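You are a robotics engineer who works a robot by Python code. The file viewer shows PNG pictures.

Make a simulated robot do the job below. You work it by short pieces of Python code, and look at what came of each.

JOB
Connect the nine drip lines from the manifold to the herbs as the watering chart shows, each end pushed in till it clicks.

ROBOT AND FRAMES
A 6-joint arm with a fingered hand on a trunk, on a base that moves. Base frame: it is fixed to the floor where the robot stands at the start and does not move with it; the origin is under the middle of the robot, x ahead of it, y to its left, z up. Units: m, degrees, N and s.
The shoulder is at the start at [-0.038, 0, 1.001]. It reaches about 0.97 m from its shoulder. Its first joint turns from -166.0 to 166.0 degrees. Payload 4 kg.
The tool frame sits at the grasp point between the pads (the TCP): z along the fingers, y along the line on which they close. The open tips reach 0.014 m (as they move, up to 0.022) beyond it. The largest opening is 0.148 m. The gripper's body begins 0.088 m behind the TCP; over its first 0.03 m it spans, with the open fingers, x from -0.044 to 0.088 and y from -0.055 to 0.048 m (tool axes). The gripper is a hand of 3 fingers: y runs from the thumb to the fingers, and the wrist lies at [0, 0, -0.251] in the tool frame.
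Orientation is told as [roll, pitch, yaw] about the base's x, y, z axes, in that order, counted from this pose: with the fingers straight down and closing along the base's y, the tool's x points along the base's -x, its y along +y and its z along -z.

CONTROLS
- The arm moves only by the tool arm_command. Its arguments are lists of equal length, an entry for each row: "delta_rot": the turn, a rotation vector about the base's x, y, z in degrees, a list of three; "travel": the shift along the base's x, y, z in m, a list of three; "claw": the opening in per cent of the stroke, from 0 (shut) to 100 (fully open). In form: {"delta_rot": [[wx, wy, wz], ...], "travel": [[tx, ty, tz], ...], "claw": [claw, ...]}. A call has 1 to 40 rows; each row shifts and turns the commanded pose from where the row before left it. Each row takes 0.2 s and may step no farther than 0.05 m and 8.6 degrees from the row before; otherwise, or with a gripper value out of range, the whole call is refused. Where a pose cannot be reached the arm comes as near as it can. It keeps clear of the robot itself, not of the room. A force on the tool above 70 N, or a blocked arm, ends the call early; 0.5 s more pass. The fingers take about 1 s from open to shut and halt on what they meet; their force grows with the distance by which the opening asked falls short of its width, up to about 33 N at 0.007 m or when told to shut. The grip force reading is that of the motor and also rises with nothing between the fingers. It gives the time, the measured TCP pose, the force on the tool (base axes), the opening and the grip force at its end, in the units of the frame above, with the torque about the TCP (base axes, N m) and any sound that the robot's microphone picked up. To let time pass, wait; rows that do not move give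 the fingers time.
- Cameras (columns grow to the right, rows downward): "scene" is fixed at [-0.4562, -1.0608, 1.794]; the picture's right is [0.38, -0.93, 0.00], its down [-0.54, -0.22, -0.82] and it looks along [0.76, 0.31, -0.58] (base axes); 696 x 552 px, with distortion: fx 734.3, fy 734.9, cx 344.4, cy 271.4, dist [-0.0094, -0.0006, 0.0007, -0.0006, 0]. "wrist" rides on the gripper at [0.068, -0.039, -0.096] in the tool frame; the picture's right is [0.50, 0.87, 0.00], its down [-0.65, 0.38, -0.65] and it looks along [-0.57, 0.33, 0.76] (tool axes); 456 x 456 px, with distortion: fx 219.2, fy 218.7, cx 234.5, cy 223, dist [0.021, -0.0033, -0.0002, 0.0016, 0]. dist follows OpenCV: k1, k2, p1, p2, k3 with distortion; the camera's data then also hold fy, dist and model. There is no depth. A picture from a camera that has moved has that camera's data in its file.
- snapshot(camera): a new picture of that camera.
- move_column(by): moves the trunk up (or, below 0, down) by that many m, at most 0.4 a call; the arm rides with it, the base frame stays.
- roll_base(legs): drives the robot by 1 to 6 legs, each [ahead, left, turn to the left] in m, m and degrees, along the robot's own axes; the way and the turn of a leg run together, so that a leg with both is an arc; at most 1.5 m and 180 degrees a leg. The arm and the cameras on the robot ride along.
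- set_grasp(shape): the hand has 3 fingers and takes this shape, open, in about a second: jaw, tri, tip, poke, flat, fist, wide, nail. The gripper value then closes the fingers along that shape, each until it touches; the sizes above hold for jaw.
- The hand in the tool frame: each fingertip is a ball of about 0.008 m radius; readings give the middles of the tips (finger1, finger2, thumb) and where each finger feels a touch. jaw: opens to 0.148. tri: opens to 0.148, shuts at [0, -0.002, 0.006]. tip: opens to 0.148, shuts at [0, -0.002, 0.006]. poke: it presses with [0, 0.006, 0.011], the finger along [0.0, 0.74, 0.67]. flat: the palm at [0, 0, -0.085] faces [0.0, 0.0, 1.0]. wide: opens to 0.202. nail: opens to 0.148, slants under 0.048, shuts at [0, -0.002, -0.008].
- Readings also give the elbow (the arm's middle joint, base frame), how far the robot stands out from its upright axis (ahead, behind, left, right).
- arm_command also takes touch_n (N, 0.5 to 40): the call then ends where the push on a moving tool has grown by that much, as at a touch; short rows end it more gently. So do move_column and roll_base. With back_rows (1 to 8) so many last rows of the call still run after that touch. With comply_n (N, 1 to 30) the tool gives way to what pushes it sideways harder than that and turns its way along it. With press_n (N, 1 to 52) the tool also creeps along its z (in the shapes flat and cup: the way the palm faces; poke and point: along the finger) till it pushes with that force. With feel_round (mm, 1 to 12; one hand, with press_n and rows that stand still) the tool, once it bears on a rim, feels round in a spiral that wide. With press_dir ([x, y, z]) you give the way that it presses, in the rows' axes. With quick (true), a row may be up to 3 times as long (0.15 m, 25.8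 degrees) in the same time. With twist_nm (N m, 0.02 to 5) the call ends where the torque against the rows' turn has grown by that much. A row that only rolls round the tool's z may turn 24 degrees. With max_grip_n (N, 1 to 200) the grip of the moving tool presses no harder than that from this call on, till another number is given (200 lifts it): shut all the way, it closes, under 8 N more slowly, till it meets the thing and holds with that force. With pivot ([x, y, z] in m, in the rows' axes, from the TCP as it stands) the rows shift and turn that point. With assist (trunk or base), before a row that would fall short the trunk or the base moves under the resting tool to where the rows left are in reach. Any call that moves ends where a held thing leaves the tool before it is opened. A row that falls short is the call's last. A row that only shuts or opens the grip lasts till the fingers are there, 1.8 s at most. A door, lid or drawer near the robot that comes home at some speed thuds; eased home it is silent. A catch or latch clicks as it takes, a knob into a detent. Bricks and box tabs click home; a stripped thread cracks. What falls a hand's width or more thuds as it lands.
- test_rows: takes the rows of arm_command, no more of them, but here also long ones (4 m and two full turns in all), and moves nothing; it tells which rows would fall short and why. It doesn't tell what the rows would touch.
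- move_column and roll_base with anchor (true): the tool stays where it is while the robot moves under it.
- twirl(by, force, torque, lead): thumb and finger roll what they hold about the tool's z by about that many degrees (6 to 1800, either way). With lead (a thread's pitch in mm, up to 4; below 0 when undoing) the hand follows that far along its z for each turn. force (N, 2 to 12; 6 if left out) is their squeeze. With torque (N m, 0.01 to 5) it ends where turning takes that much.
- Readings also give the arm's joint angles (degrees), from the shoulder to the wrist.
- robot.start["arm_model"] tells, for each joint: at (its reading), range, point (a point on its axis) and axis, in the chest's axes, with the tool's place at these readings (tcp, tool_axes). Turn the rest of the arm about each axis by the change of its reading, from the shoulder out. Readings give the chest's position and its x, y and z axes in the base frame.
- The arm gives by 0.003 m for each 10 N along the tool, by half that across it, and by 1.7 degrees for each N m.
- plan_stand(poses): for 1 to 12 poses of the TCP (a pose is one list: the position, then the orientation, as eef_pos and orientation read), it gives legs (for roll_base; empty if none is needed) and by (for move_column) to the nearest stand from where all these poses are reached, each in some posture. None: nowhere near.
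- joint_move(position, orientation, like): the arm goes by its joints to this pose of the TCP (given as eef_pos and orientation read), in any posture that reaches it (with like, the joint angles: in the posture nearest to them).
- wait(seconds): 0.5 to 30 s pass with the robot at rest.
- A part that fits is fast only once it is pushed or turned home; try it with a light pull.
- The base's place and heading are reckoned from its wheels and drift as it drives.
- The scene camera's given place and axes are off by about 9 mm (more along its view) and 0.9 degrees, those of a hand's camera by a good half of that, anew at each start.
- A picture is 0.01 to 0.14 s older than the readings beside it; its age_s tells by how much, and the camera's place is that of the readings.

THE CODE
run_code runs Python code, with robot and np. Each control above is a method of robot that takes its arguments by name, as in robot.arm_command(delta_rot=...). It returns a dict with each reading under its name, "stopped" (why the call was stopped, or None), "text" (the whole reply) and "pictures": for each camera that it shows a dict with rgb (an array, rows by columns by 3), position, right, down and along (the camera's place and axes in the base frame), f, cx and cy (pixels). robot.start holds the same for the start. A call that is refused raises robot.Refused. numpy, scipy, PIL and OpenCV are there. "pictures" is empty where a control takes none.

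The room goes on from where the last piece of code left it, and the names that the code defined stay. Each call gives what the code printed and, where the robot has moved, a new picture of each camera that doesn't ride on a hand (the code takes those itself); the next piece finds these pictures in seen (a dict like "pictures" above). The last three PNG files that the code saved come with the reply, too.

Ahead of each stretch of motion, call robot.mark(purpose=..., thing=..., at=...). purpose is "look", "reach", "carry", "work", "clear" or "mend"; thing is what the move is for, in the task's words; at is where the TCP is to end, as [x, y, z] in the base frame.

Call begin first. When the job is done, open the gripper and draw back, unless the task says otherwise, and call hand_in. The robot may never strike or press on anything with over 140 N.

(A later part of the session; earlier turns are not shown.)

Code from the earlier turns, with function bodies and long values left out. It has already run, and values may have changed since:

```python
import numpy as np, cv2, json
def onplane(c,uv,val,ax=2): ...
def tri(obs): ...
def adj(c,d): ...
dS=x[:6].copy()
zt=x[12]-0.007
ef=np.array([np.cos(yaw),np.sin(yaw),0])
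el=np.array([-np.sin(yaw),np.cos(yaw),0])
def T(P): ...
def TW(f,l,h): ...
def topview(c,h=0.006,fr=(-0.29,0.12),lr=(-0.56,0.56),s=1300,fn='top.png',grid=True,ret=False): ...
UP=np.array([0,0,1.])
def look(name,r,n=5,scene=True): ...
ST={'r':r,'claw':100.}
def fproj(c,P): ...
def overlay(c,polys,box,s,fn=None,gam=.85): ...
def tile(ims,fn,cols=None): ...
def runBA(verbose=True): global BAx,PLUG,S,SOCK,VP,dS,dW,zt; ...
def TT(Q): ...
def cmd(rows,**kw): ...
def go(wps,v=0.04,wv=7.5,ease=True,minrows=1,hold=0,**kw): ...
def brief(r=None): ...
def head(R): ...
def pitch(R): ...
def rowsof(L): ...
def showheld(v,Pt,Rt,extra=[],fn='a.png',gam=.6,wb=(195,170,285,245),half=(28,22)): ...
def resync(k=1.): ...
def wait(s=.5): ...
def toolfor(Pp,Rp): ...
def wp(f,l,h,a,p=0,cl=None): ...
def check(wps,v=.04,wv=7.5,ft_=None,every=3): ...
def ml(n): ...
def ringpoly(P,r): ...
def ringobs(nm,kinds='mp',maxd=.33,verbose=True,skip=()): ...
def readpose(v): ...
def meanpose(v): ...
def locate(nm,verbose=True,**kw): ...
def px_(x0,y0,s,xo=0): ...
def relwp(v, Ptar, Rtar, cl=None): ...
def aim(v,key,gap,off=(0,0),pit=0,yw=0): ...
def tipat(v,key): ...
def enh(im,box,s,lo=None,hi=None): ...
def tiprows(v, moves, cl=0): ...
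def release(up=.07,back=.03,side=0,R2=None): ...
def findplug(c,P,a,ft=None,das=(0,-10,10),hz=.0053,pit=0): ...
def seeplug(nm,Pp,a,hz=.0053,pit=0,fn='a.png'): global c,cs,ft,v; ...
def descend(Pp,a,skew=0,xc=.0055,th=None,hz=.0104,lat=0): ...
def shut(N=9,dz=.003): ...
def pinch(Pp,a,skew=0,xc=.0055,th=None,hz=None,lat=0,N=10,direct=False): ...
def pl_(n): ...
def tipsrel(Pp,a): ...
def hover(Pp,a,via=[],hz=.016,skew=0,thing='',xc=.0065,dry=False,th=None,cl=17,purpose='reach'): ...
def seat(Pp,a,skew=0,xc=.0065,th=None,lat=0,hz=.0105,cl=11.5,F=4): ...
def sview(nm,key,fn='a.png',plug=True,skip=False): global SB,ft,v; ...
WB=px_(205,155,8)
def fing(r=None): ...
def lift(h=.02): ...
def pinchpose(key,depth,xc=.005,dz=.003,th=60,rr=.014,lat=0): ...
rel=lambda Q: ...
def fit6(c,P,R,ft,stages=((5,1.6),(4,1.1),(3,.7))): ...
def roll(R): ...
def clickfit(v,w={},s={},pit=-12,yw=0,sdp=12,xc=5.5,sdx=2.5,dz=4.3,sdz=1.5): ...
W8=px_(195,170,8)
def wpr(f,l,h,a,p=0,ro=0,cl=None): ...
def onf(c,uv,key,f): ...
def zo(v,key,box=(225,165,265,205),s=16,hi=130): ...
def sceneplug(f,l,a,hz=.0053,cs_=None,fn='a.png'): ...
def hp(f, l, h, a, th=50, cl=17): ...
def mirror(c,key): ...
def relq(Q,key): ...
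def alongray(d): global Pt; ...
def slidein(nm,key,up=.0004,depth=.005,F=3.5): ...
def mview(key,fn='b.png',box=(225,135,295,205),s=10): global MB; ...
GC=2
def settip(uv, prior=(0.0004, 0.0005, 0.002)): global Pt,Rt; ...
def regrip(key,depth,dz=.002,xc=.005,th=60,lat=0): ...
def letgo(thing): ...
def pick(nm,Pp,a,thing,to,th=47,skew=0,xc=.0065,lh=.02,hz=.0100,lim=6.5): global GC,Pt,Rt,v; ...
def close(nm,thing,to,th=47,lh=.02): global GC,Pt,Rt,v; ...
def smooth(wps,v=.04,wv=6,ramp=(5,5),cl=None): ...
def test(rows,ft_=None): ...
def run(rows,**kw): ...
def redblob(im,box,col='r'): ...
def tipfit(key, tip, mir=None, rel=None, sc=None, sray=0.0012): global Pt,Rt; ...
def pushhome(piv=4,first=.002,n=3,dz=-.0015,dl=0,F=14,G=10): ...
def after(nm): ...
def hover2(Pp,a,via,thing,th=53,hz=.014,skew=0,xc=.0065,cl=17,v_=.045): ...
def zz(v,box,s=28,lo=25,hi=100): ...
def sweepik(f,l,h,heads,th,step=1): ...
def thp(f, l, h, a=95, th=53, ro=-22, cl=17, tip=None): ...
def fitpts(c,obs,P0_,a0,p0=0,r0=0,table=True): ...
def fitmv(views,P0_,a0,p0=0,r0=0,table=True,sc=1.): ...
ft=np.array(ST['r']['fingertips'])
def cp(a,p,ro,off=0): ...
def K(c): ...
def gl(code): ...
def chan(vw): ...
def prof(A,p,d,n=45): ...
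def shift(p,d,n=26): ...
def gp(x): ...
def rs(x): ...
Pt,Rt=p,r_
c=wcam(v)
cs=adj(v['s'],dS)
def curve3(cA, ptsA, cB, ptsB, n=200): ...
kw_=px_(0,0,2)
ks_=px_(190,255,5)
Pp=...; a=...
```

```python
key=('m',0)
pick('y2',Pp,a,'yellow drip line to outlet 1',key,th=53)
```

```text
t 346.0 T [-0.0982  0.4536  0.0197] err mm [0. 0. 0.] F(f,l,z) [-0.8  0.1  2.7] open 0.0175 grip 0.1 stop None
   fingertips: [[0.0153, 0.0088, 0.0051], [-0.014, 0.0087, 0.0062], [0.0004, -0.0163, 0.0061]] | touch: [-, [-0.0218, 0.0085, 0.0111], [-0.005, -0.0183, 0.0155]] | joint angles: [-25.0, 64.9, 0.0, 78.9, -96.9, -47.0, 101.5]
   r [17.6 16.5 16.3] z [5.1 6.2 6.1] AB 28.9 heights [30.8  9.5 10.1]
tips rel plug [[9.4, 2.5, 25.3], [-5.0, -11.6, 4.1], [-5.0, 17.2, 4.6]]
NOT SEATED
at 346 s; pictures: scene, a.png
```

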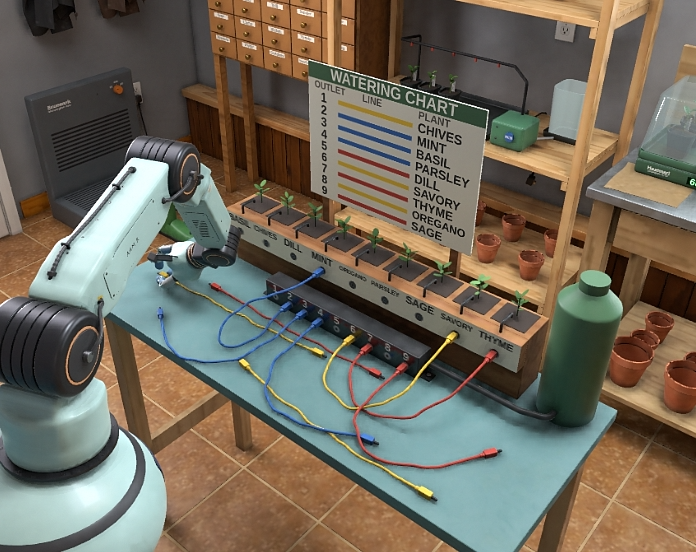

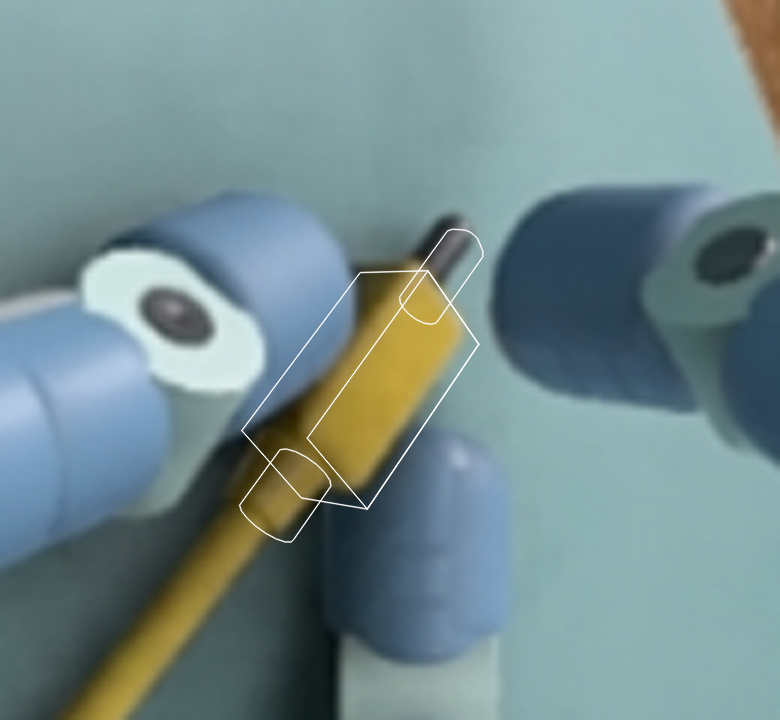

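```python
close('y2','yellow drip line to outlet 1',key,53)
```

```text
t 347.2 T [-0.0976  0.4532  0.0184] err mm [ 0.4 -0.5  0.9] F(f,l,z) [-1.   0.1  3. ] open 0.0092 grip 5.4 stop None
   fingertips: [[0.0056, 0.0035, 0.0037], [-0.011, 0.0085, 0.0061], [-0.001, -0.0113, 0.0057]] | touch: [-, [-0.0085, 0.0041, 0.0063], [-0.0032, -0.0091, 0.0089]] | joint angles: [-25.0, 65.1, 0.0, 78.7, -96.8, -47.0, 101.4]
   r [ 6.6 13.9 11.3] z [3.7 6.1 5.7] AB 22.2 heights [21.5 10.3 10. ]
t 348.4 T [-0.0968  0.452   0.0359] err mm [ 0.8 -1.9 -1.6] F(f,l,z) [ 0.7  0.2 -0.2] open 0.0084 grip 2.9 stop None
   fingertips: [[0.0079, 0.004, 0.0043], [-0.0111, 0.0071, 0.0069], [0.0003, -0.0133, 0.0065]] | touch: [-, [-0.0096, 0.0025, 0.0069], [-0.0035, -0.0075, 0.0054]] | joint angles: [-25.0, 62.7, 0.0, 80.4, -97.5, -47.0, 102.5]
   r [ 8.8 13.2 13.3] z [4.3 6.9 6.5] AB 23.4 heights [40.4 26.8 27.1]
fit e 11.8 [0.3908 0.2264] in hand [ 7.5 -1.8 -3.6] rpy [-0.8  7.6 -0.4] tips [  1.8   1.5  18.1  -4.7 -10.3   4.   -5.3  13.    4.7]
held at [-0.0965  0.4591  0.0219] head 93.3 pitch -1.5 roll -0.9
at 348 s; pictures: scene, a.png
```

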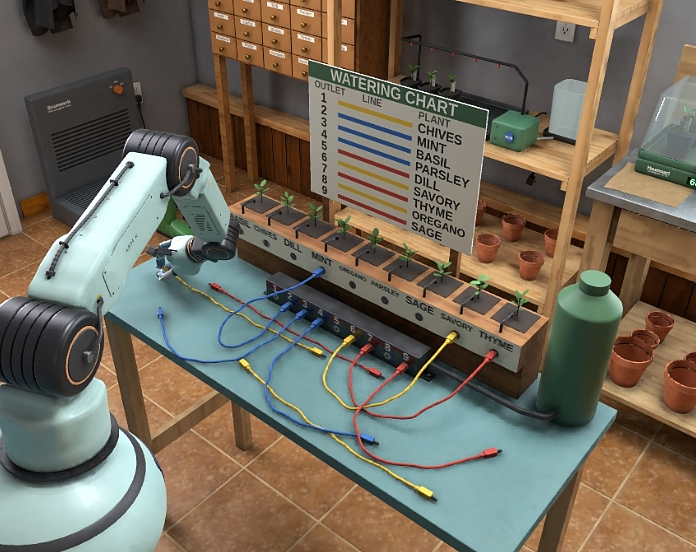

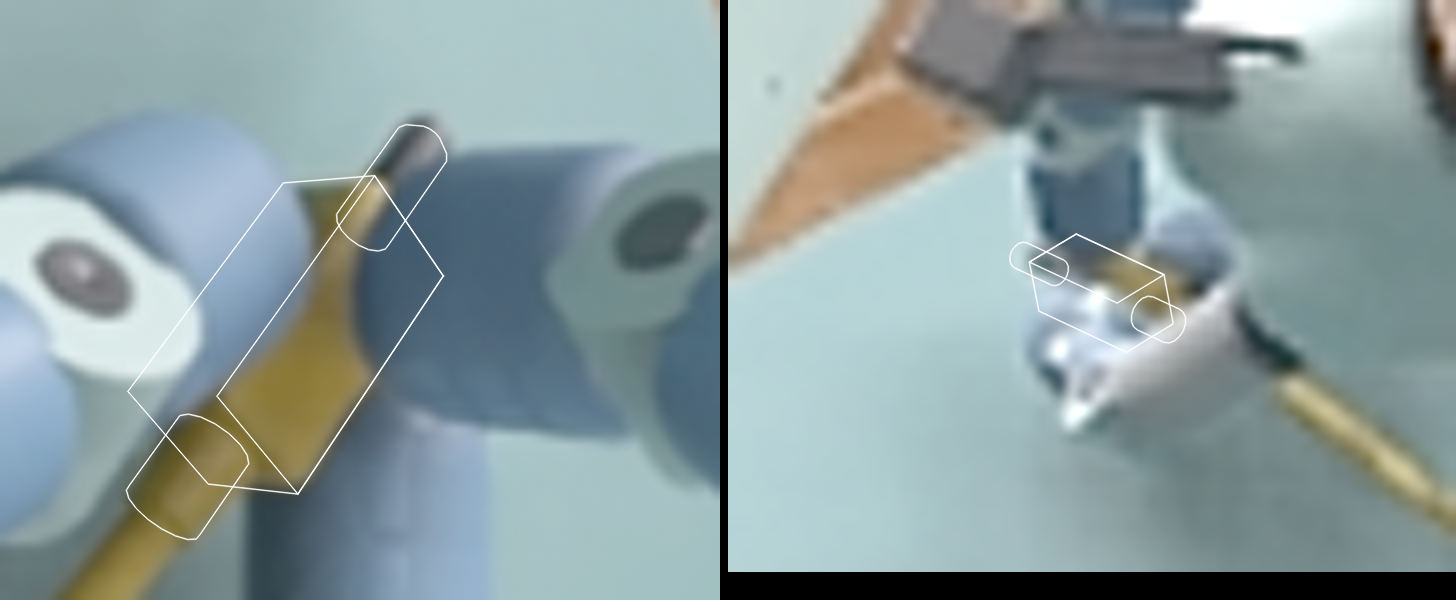

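```python
resync()
wps=[wpr(-.096,.53,.035,90,0),wpr(-.096,.615,.07,84,5),wpr(-.10,.645,.21,68,16),wpr(-.10,.595,.40,48,27),wpr(-.105,.555,.50,36,30)]
rows=smooth(wps,.03,wv=5,ramp=(4,4),cl=GC)
if test(rows):
    robot.mark(purpose='carry',thing='draw the yellow drip line out from under the others, to outlet 1',at=list(wps[-1][0]));run(rows,max_grip_n=7)
    v=look('y3',ST['r']);showheld(v,Pt,Rt);topview(adj(v['s'],dS))
```

```text
rows 24 min [-56.  19.   0.  68. -97. -47.  28.] max [-26.  66.   0. 101.  35. -33. 112.] step 8.7 {'table': (17.9, 'f22', 1)}
every row is in reach
t 353.6 T [-0.1171  0.549   0.5079] err mm [-1.   0.9 -0.2] F(f,l,z) [-0.  -0.9 -0.2] open 0.0088 grip 2.8 stop None
   fingertips: [[0.0079, 0.004, 0.0043], [-0.0122, 0.0088, 0.0067], [0.0, -0.0134, 0.0063]] | touch: [-, [-0.0088, 0.0031, 0.0066], [-0.0034, -0.0068, 0.0073]] | joint angles: [-55.7, 18.6, 0.0, 101.0, 34.6, -33.4, 28.5]
   r [ 8.8 15.  13.4] z [4.3 6.7 6.3] AB 25.3 heights [516.3 500.8 500.9]
held at [-0.1054  0.5555  0.4991] head 36.1 pitch 29.9 roll 0.2
at 358 s; pictures: scene, a.png, top.png
```

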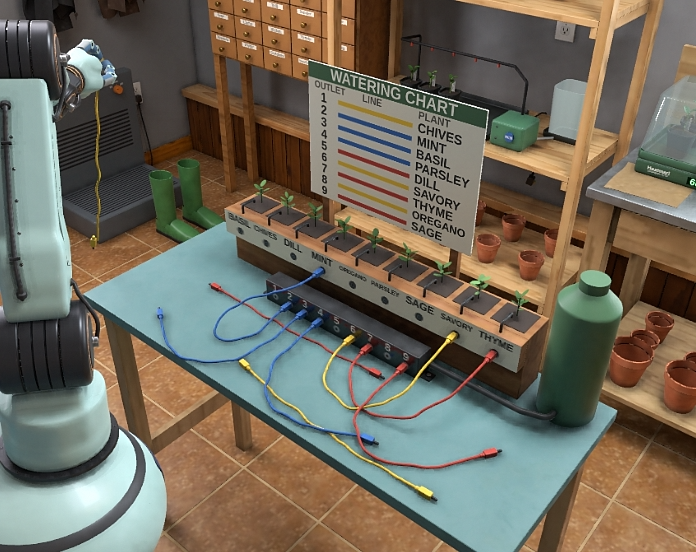

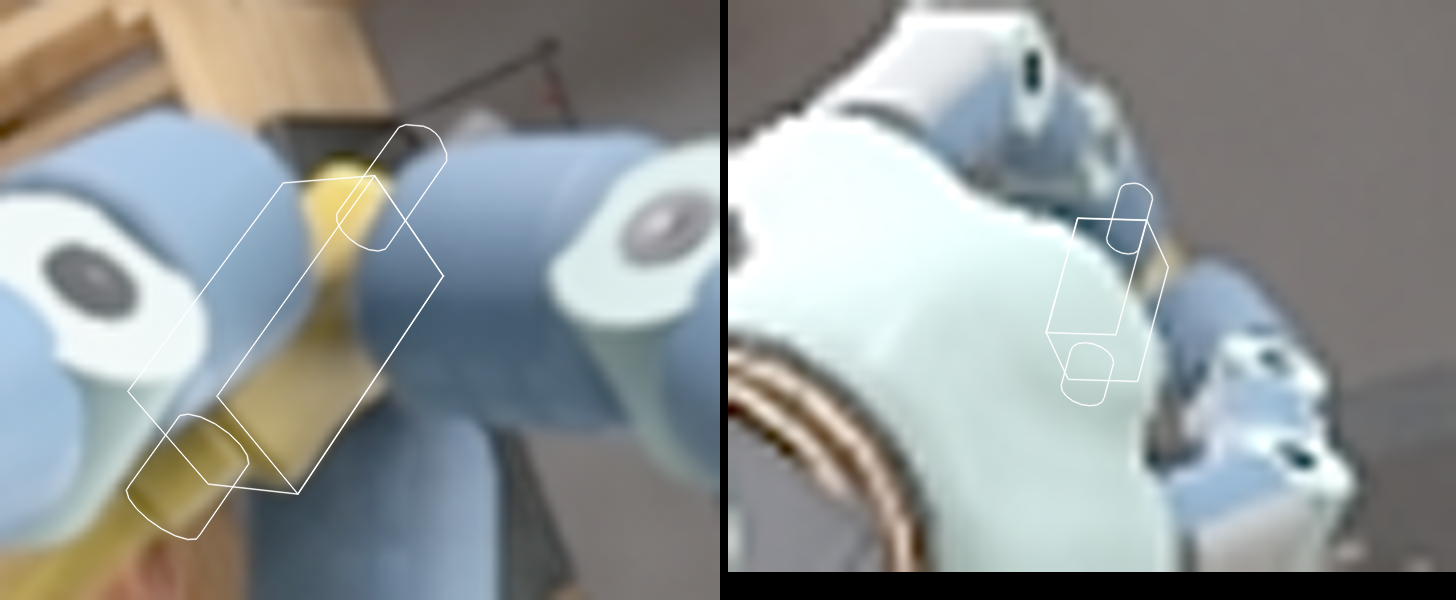

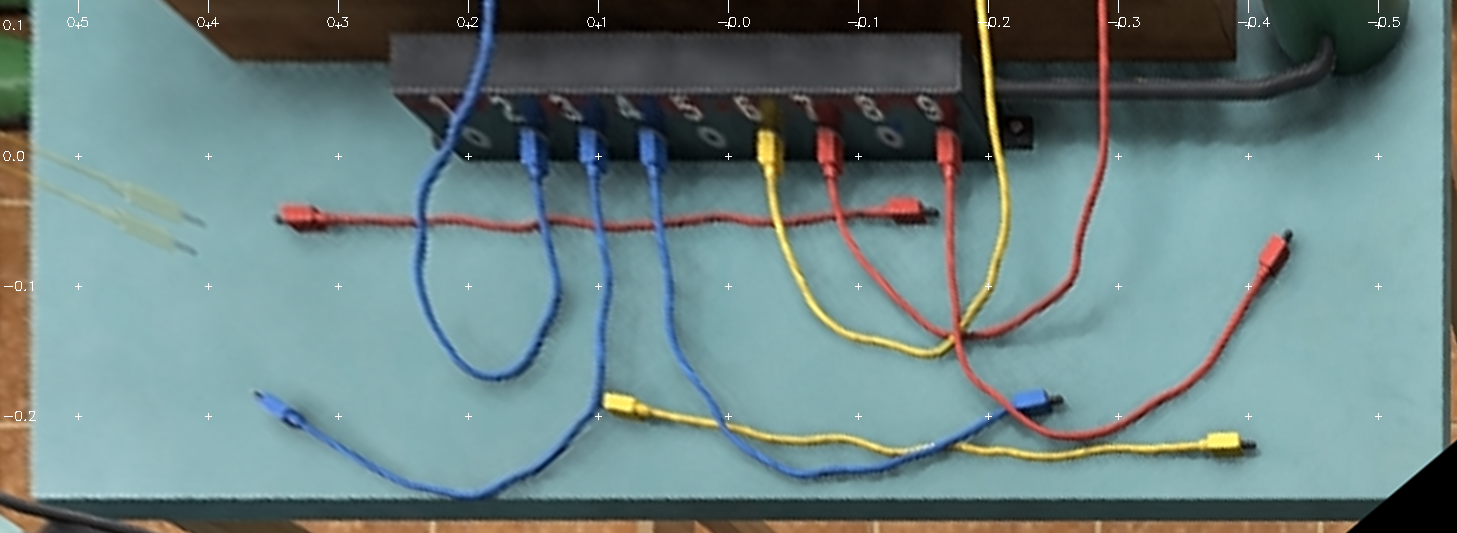

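```python
def yend(img,box=(20,150,230,300)):
    a=img[box[1]:box[3],box[0]:box[2]].astype(int);m=(a[...,0]>130)&(a[...,1]>115)&(a[...,1]-a[...,2]>60)&(np.abs(a[...,0]-a[...,1])<38)
    ys,xs=np.nonzero(m)
    if len(ys)==0: return None
    k=ys>=ys.max()-8;return round(xs[k].mean()+box[0],1),round(ys[k].mean()+box[1],1)
ims=[]
for i in range(10):
    r_=robot.snapshot(camera='scene');im=r_['pictures']['scene']['rgb'];print(r_.get('time'),yend(im));ims.append(im[60:320,40:190])
tile([cv2.resize(i,None,fx=2,fy=2) for i in ims],'a.png',cols=5)
```

```text
None (np.float64(118.6), np.float64(254.1))
None (np.float64(101.7), np.float64(243.7))
None (np.float64(108.2), np.float64(248.3))
None (np.float64(112.0), np.float64(248.1))
None (np.float64(116.2), np.float64(252.3))
None (np.float64(118.4), np.float64(254.0))
None (np.float64(121.1), np.float64(256.8))
None (np.float64(122.4), np.float64(257.1))
None (np.float64(123.3), np.float64(257.0))
None (np.float64(124.0), np.float64(258.0))
at 366 s; pictures: a.png
```

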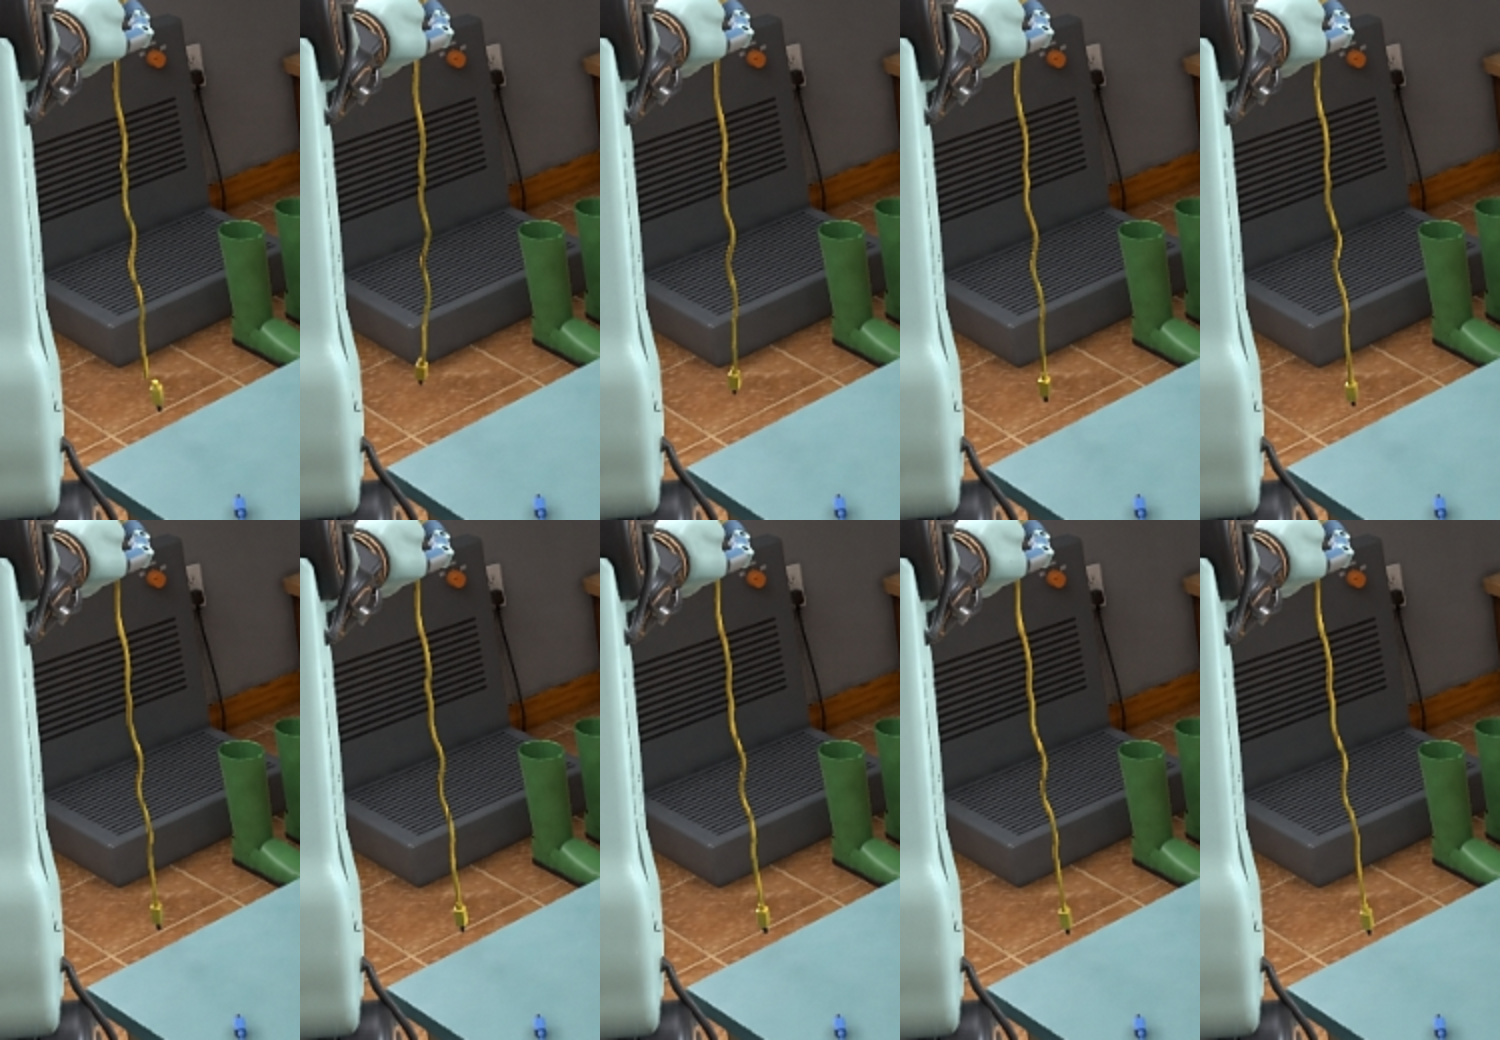

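```python
E=[]
for i in range(8):
    r_=robot.snapshot(camera='scene');cs=adj(r_['pictures']['scene'],dS);E.append(yend(cs['rgb']))
print(E)
for h_ in(.03,.05,.07,.09): print(h_,T(onplane(cs,np.mean(E,0),zt+h_)))
print(fproj(cs,TW(-.13,.535,.05)),fproj(cs,TW(-.13,.535,.47)))
v=look('y4',wait(.5),n=3);fing();showheld(v,Pt,Rt)
```

```text
[(np.float64(124.6), np.float64(258.0)), (np.float64(124.7), np.float64(258.1)), (np.float64(124.7), np.float64(258.1)), (np.float64(124.7), np.float64(258.1)), (np.float64(124.6), np.float64(258.0)), (np.float64(124.7), np.float64(258.1)), (np.float64(124.7), np.float64(258.1)), (np.float64(124.6), np.float64(258.2))]
0.03 [-0.1302  0.5525  0.03  ]
0.05 [-0.1469  0.5245  0.05  ]
0.07 [-0.1635  0.4966  0.07  ]
0.09 [-0.1802  0.4687  0.09  ]
[[127.8953 253.5617]] [[95.8898 80.6297]]
   r [ 8.8 15.  13.4] z [4.3 6.7 6.3] AB 25.3 heights [516.1 500.6 500.7]
held at [-0.1055  0.5556  0.499 ] head 36.1 pitch 29.9 roll 0.2
at 367 s; pictures: scene, a.png
```

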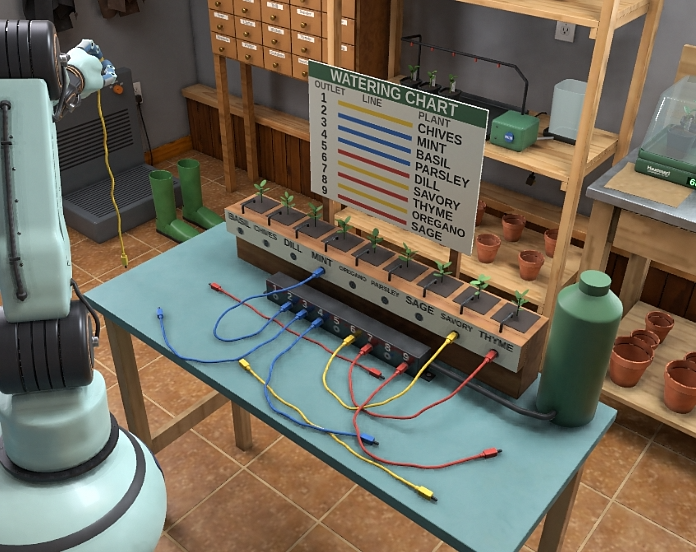

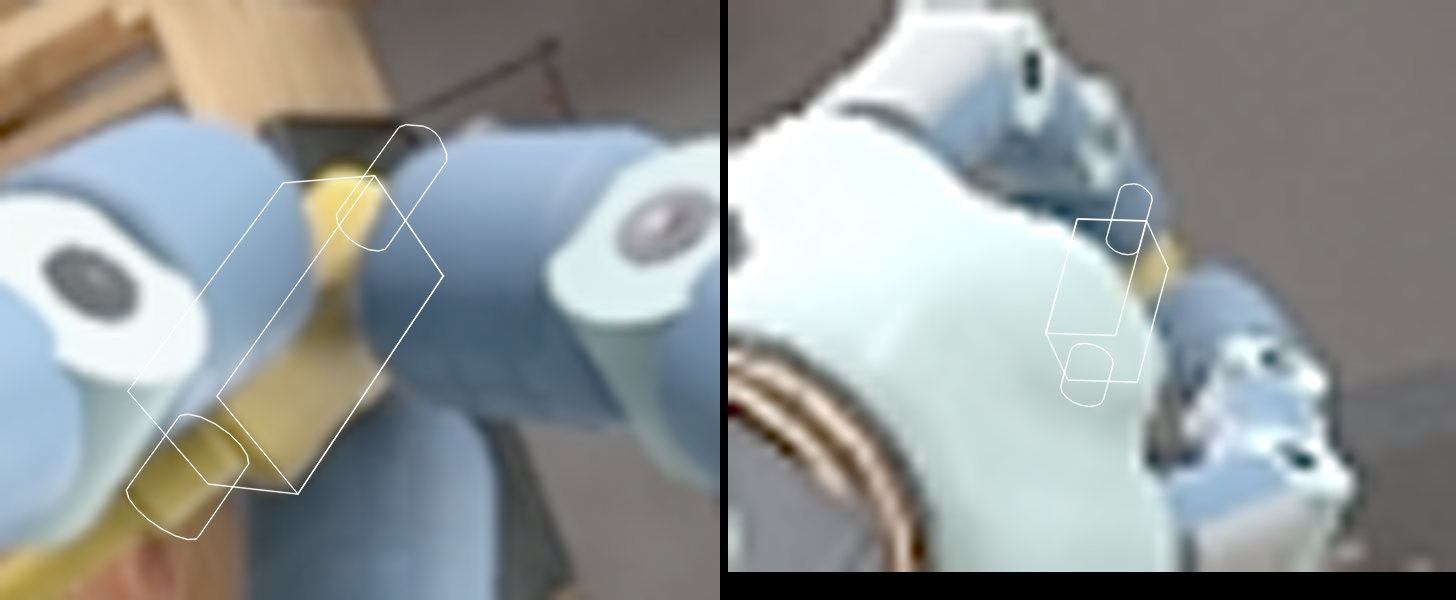

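```python
Pt,Rt=clickfit(v,w=dict(rel=W8(140,512),rrt=W8(297,482),rlt=W8(222,400),flb=W8(335,162)),pit=-8,dz=4.8,sdz=.8)[:2]
resync();P,R=meanpose(v);f0,l0,h0=T(P+R@Pt);a0=head(R@Rt);p0=pitch(R@Rt);print(f0,l0,h0,a0,p0)
sf,sl,sh_=T(SOCK[key])
wps=[wpr(f0+.003,l0-.02,h0-.012,a0,p0),wpr(f0+.012,l0-.11,h0-.032,a0-3,p0),wpr(-.10,.37,.41,26,p0-4),wpr(-.115,.29,.28,14,24),wpr(-.105,.228,.145,4,14),wpr(-.06,.203,.062,0,8),wpr(sf-.034,sl+.002,sh_-.001,0,5)]
rows=smooth(wps,.028,wv=5,ramp=(5,5),cl=GC)
if test(rows):
    robot.mark(purpose='carry',thing='yellow drip line to outlet 1',at=list(wps[-1][0]));run(rows)
    sview('y5',key);mview(key);topview(adj(v['s'],dS))
```

```text
xc,lat,dz,yaw,pitch,roll [ 6.2 -1.   4.3  1.6  5.7  3.1] res [ 0.3 -0.1 -0.7  0.3  1.1  0.5  2.2 -1.8 -1.2  0.6 -0.7  0.3 -0.7  0.8]
-0.10516518401014871 0.5555685068809483 0.5007174084665853 38.48136814643324 43.15270497676195
rows 28 min [-56.  10.   0. 101.  24. -49.  28.] max [-26.  50.   0. 134.  46. -34.  46.] step 3.7 {'man': (22.2, 'f12', 28), 'table': (14.9, 'th2', 28)}
every row is in reach
t 372.7 T [-0.0402  0.1851  0.0356] err mm [0.3 1.3 2.3] F(f,l,z) [-0.5 -0.5 -0.5] open 0.0072 grip 3.3 stop None
   fingertips: [[0.0083, 0.0047, 0.0044], [-0.0114, 0.0087, 0.0069], [0.0004, -0.0121, 0.007]] | touch: [-, [-0.0079, 0.004, 0.0074], [-0.0026, -0.0072, 0.0062]] | joint angles: [-26.2, 49.3, 0.0, 115.5, 37.6, -39.8, 46.2]
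   r [ 9.5 14.3 12.1] z [4.4 6.9 7. ] AB 23.9 heights [39.5 27.3 26.3]
located by 2 rings: shift [-0.2 -0.7  0.4] sd [0.3 0.5 0.6] rot [ 0.01 -0.02 -0.04] res 0.1
tip from socket (f,l,h) mm [-10.8   1.6   4.2]
at 373 s; pictures: scene, a.png, b.png, top.png
```

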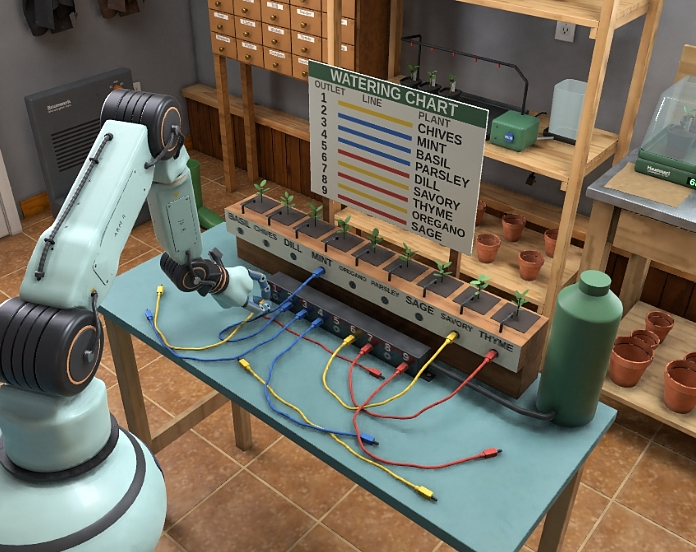

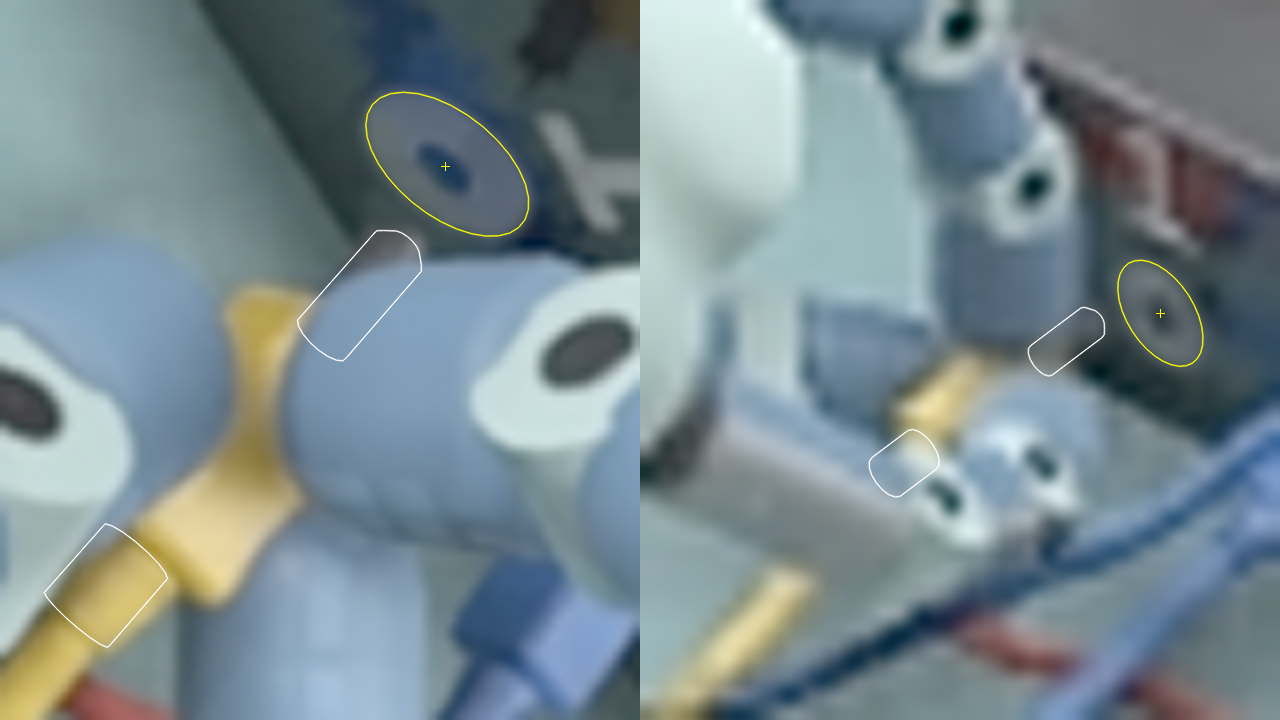

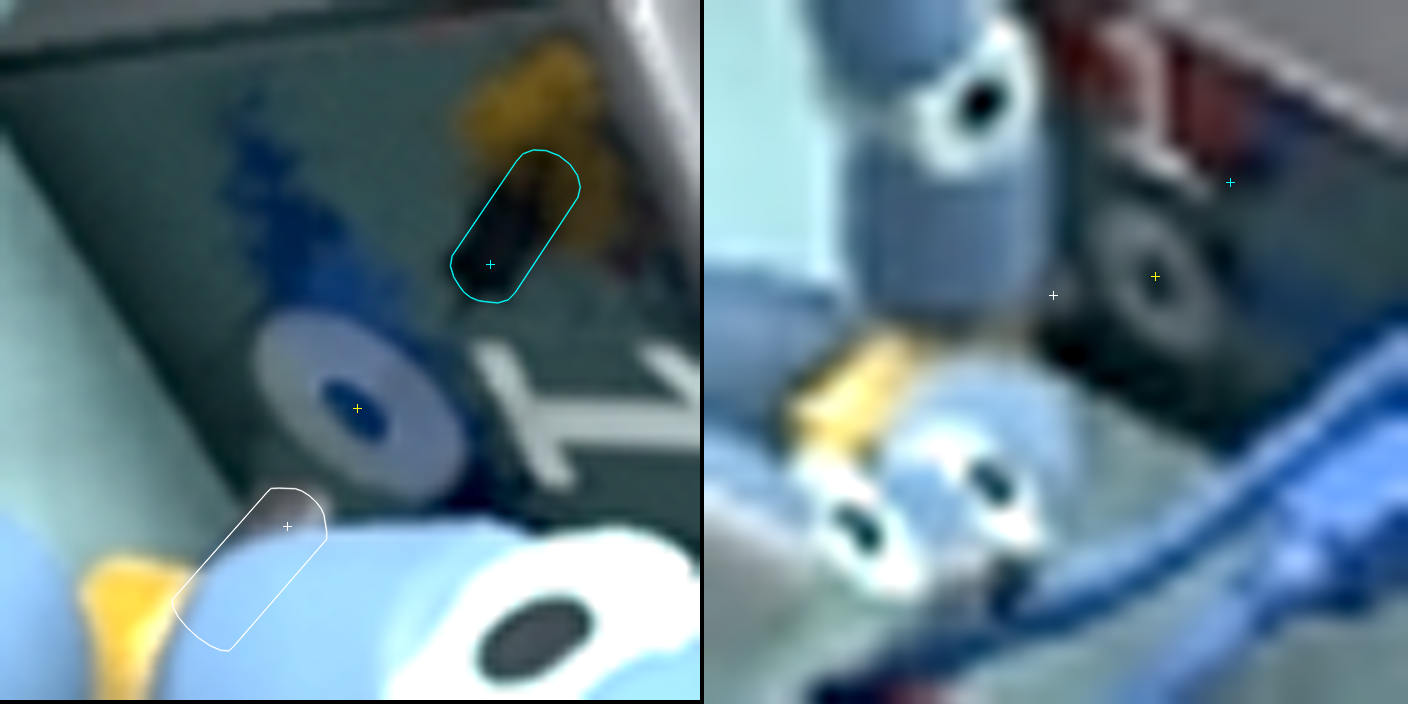

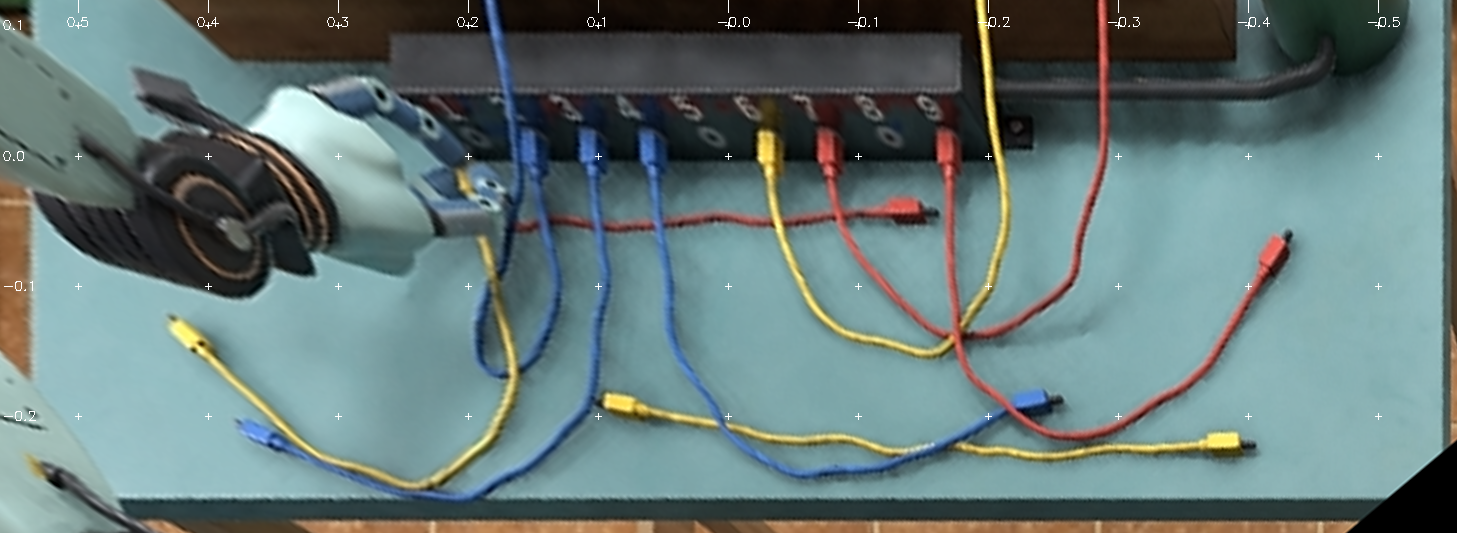

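```python
tipfit(key,MB(295,522),mir=MB(487,268),rel=WB(88,622));alongray(.0004)
w=aim(v,key,.0028,pit=3)
r=go([(w[0],w[1],GC)],v=.004,wv=3);brief();fing()
sview('y6',key);mview(key)
```

```text
shift [ 0.5 -0.3  0.3] pitch down, yaw [0.1 0.7] res [ 0.3 -0.6  0.4  0.   0.1 -0.2 -0.1  0.4  0.1 -0.2 -0.4] head 0.7 pitch 5.3
tip from socket (f,l,h) mm [-10.3   1.6   4.5]
t 373.7 T [-0.0323  0.1818  0.033 ] err mm [-0.4 -0.9  2.8] F(f,l,z) [-0.4 -0.3 -0.6] open 0.0072 grip 3.4 stop None
   fingertips: [[0.0083, 0.0047, 0.0044], [-0.0114, 0.0087, 0.0069], [0.0004, -0.0121, 0.007]] | touch: [-, [-0.0079, 0.0043, 0.0075], [-0.0016, -0.0065, 0.0073]] | joint angles: [-25.4, 49.3, 0.0, 113.1, 40.3, -35.7, 42.8]
   r [ 9.5 14.3 12.1] z [4.4 6.9 7. ] AB 23.9 heights [36.6 24.7 23.6]
located by 0 rings: shift [0. 0. 0.] sd [1.5 1.5 1.5] rot [0. 0. 0.] res None
tip from socket (f,l,h) mm [-3.1 -0.3 -0.8]
at 374 s; pictures: scene, a.png, b.png
```

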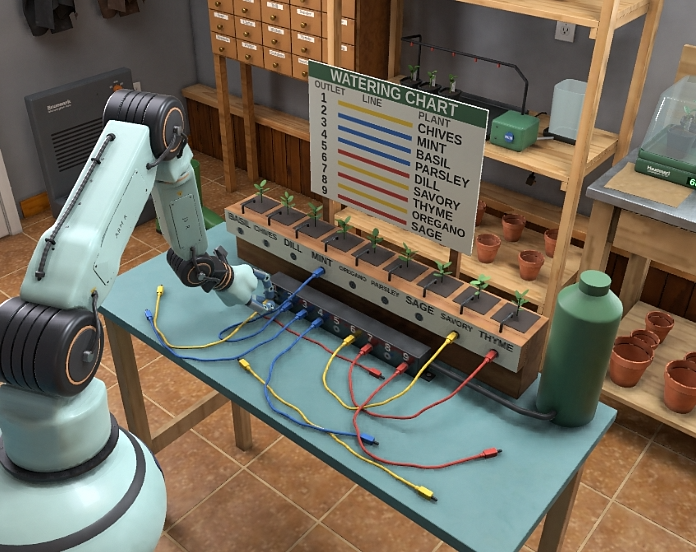

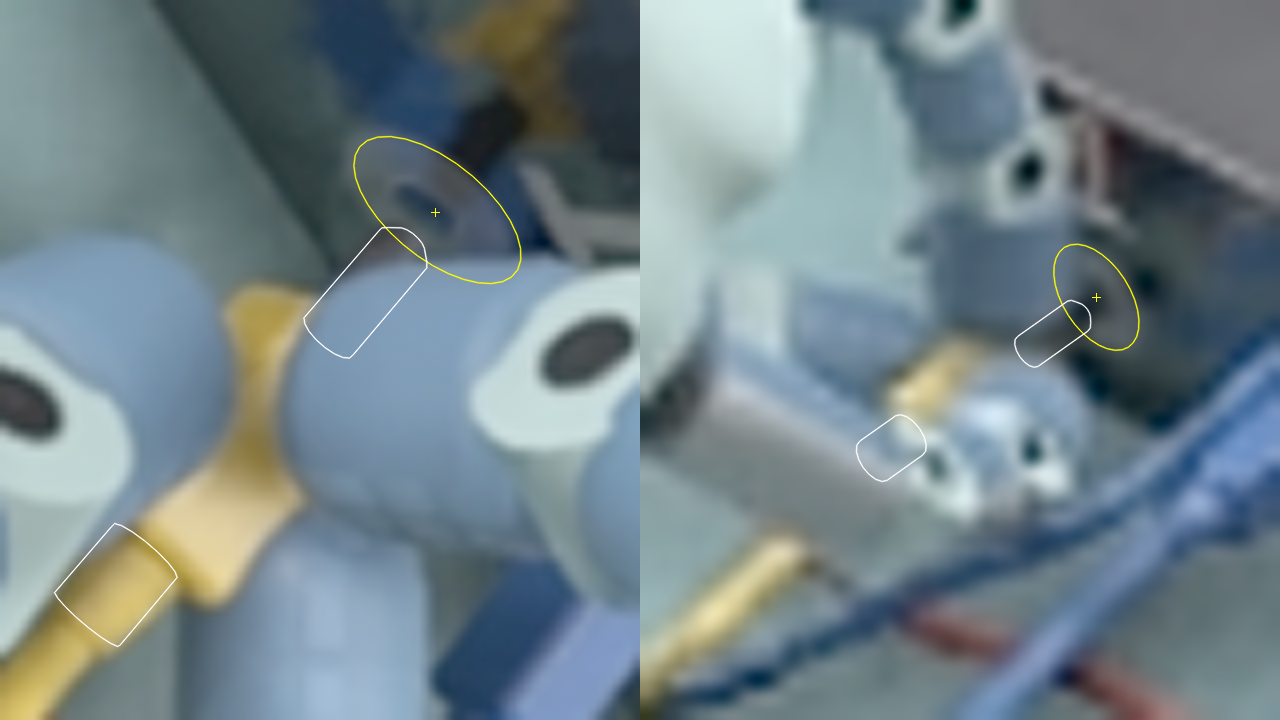

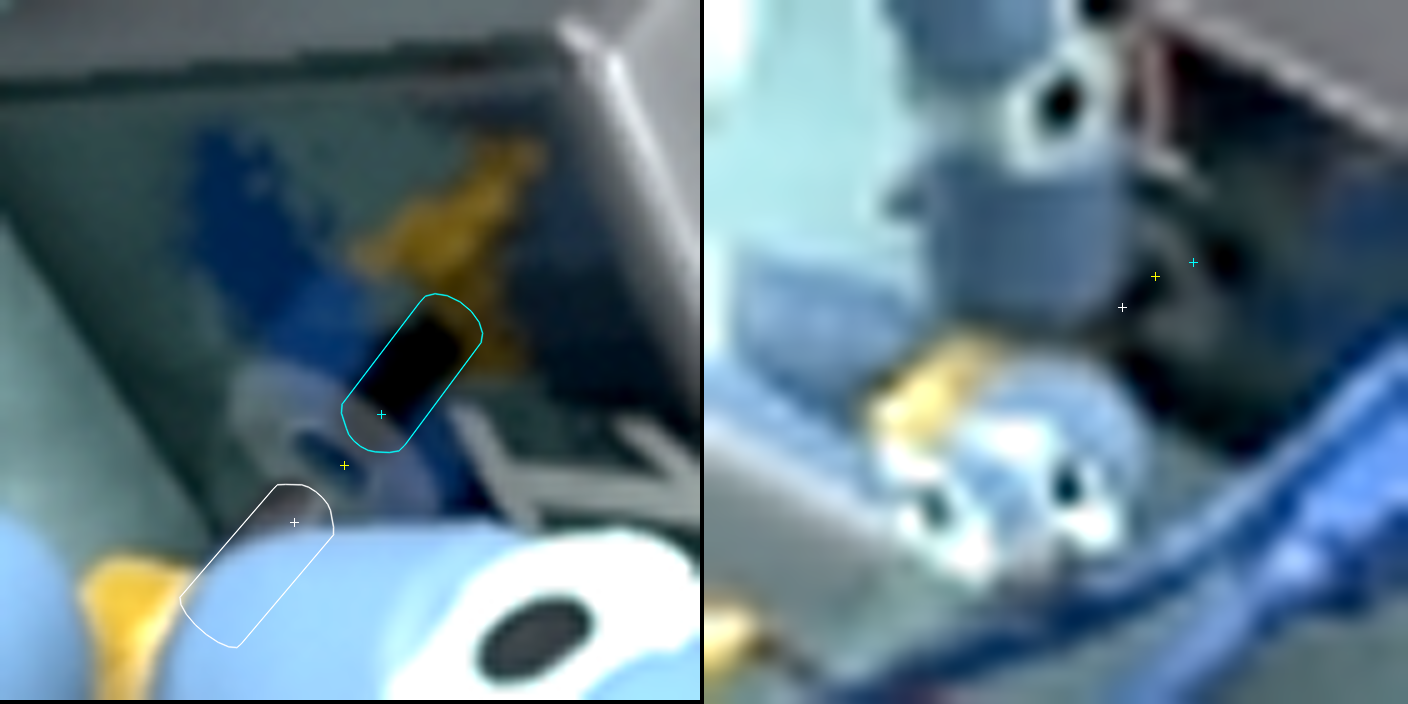

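```python
robot.mark(purpose='work',thing='push yellow drip line end into outlet 1',at=list(ST['cmd'][0]+ef*.015))
r=cmd(rowsof([(ef*.0008+el*.0009,GC),(ef*.002,GC),(ef*.002,GC),(ef*.002+UP*.0003,GC),(ef*.0015+UP*.0003,GC)]),touch_n=3.5);brief();fing()
sview('y7',key,skip=True);mview(key)
```

```text
t 375.5 T [-0.0267  0.1832  0.0337] err mm [0. 0. 0.] F(f,l,z) [-1.8  0.4  1.5] open 0.0073 grip 5.9 stop stopped in row 5: the force on the tool changed by as much as was asked; the commanded pose now lies on the row's line, as far along as the tool got
   fingertips: [[0.0064, 0.0034, 0.003], [-0.0105, 0.0092, 0.0067], [0.0001, -0.0119, 0.0054]] | touch: [[0.001, 0.0073, 0.012], [-0.0085, 0.0049, 0.0064], [-0.0021, -0.0078, 0.0068]] | joint angles: [-25.1, 49.5, 0.0, 111.9, 40.9, -35.0, 41.8] | stopped in row 5: the force on the tool changed by as much as was asked; the commanded pose now lies on the row's line, as far along as the tool got
   r [ 7.2 14.  11.9] z [3.  6.7 5.4] AB 23.6 heights [36.7 26.3 25.4]
located by 1 rings: shift [0.7 0.2 0.9] sd [0.6 1.5 0.6] rot [-0.04  0.01  0.03] res 0.1
tip from socket (f,l,h) mm [3.3 0.8 0.7]
at 375 s; pictures: scene, a.png, b.png
```

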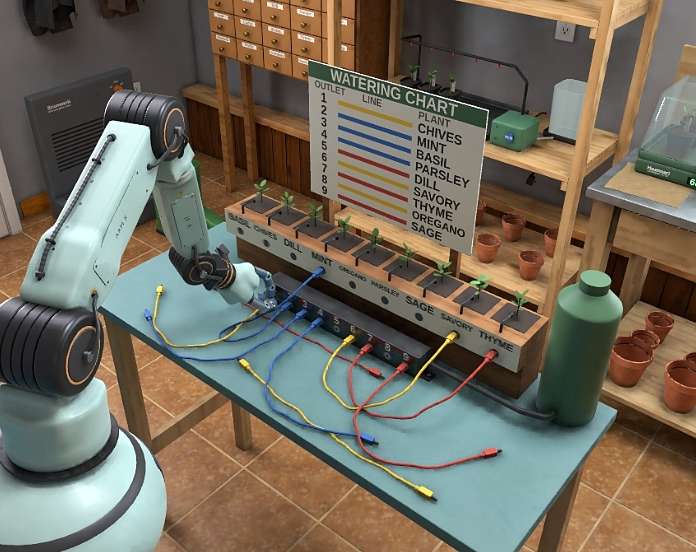

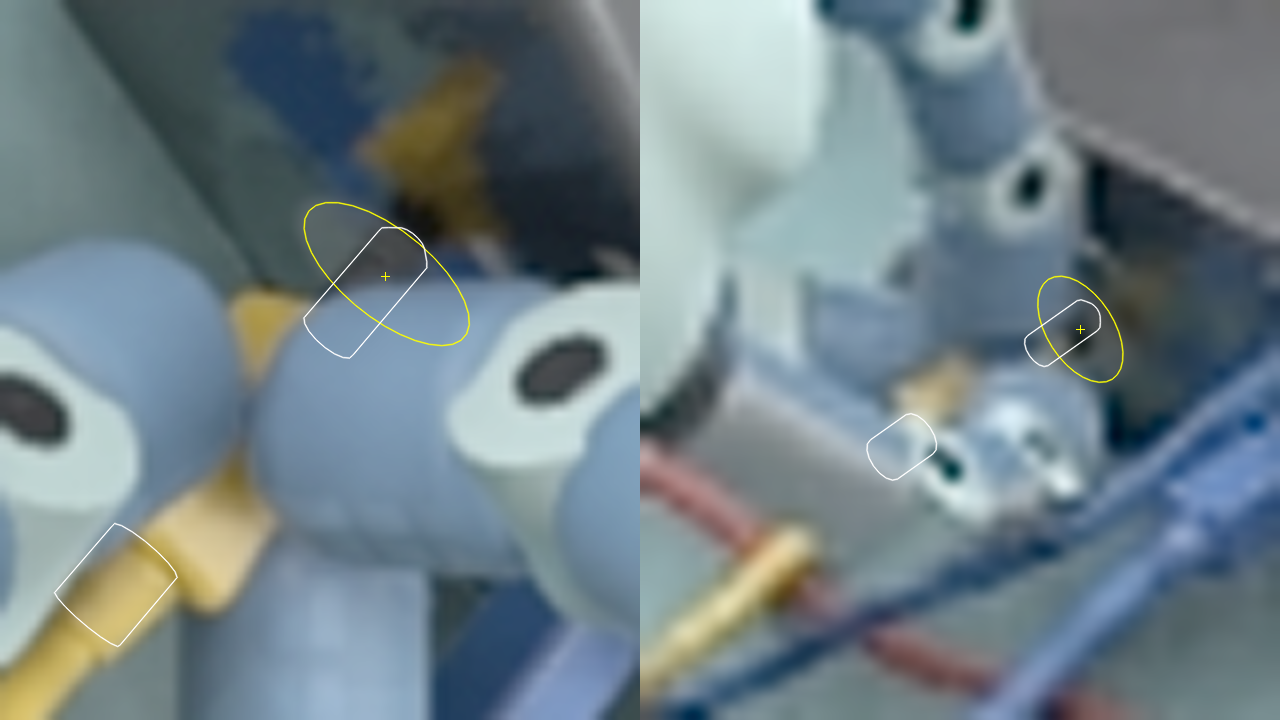

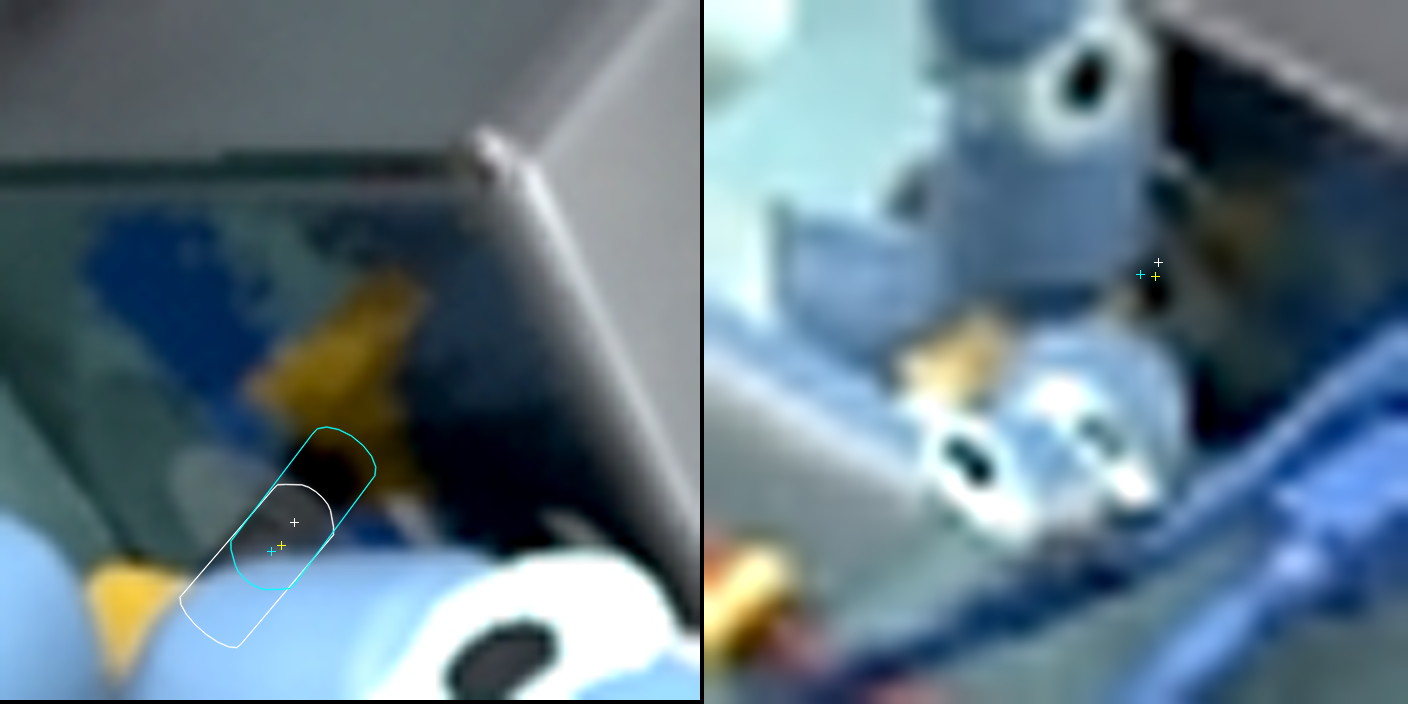

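```python
r=pushhome(piv=8,first=.004,dz=-.0008,n=1,F=9,G=10)
sview('y8',key,skip=True,plug=False);P,R=meanpose(v);print(((TT(P+ft@R.T)-T(SOCK[key]))*1e3).round(1).tolist())
```

```text
t 377.1 T [-0.0249  0.1838  0.0322] err mm [0. 0. 0.] F(f,l,z) [-2.8 -0.9  3.2] open 0.0063 grip 10.0 stop stopped in row 3: the force on the tool changed by as much as was asked; the commanded pose now lies on the row's line, as far along as the tool got
   fingertips: [[0.0043, 0.0034, 0.0023], [-0.0105, 0.0092, 0.0067], [0.0009, -0.0112, 0.0064]] | touch: [[0.0006, 0.0045, 0.0106], [-0.0064, 0.0055, 0.006], [-0.0023, -0.006, 0.0063]] | joint angles: [-26.2, 52.7, 0.0, 113.8, 35.7, -46.6, 49.1] | stopped in row 3: the force on the tool changed by as much as was asked; the commanded pose now lies on the row's line, as far along as the tool got
   r [ 5.4 14.  11.2] z [2.3 6.7 6.4] AB 23.4 heights [35.1 24.9 24.2]
located by 2 rings: shift [-0.5 -0.8  0.3] sd [0.6 0.6 0.3] rot [ 0.   -0.02 -0.01] res 0.1
tip from socket (f,l,h) mm [5.2 0.1 3.8]
[[-20.0, 2.1, 14.5], [-23.3, -10.5, 4.4], [-22.5, 12.8, 3.6]]
at 377 s; pictures: scene, a.png
```

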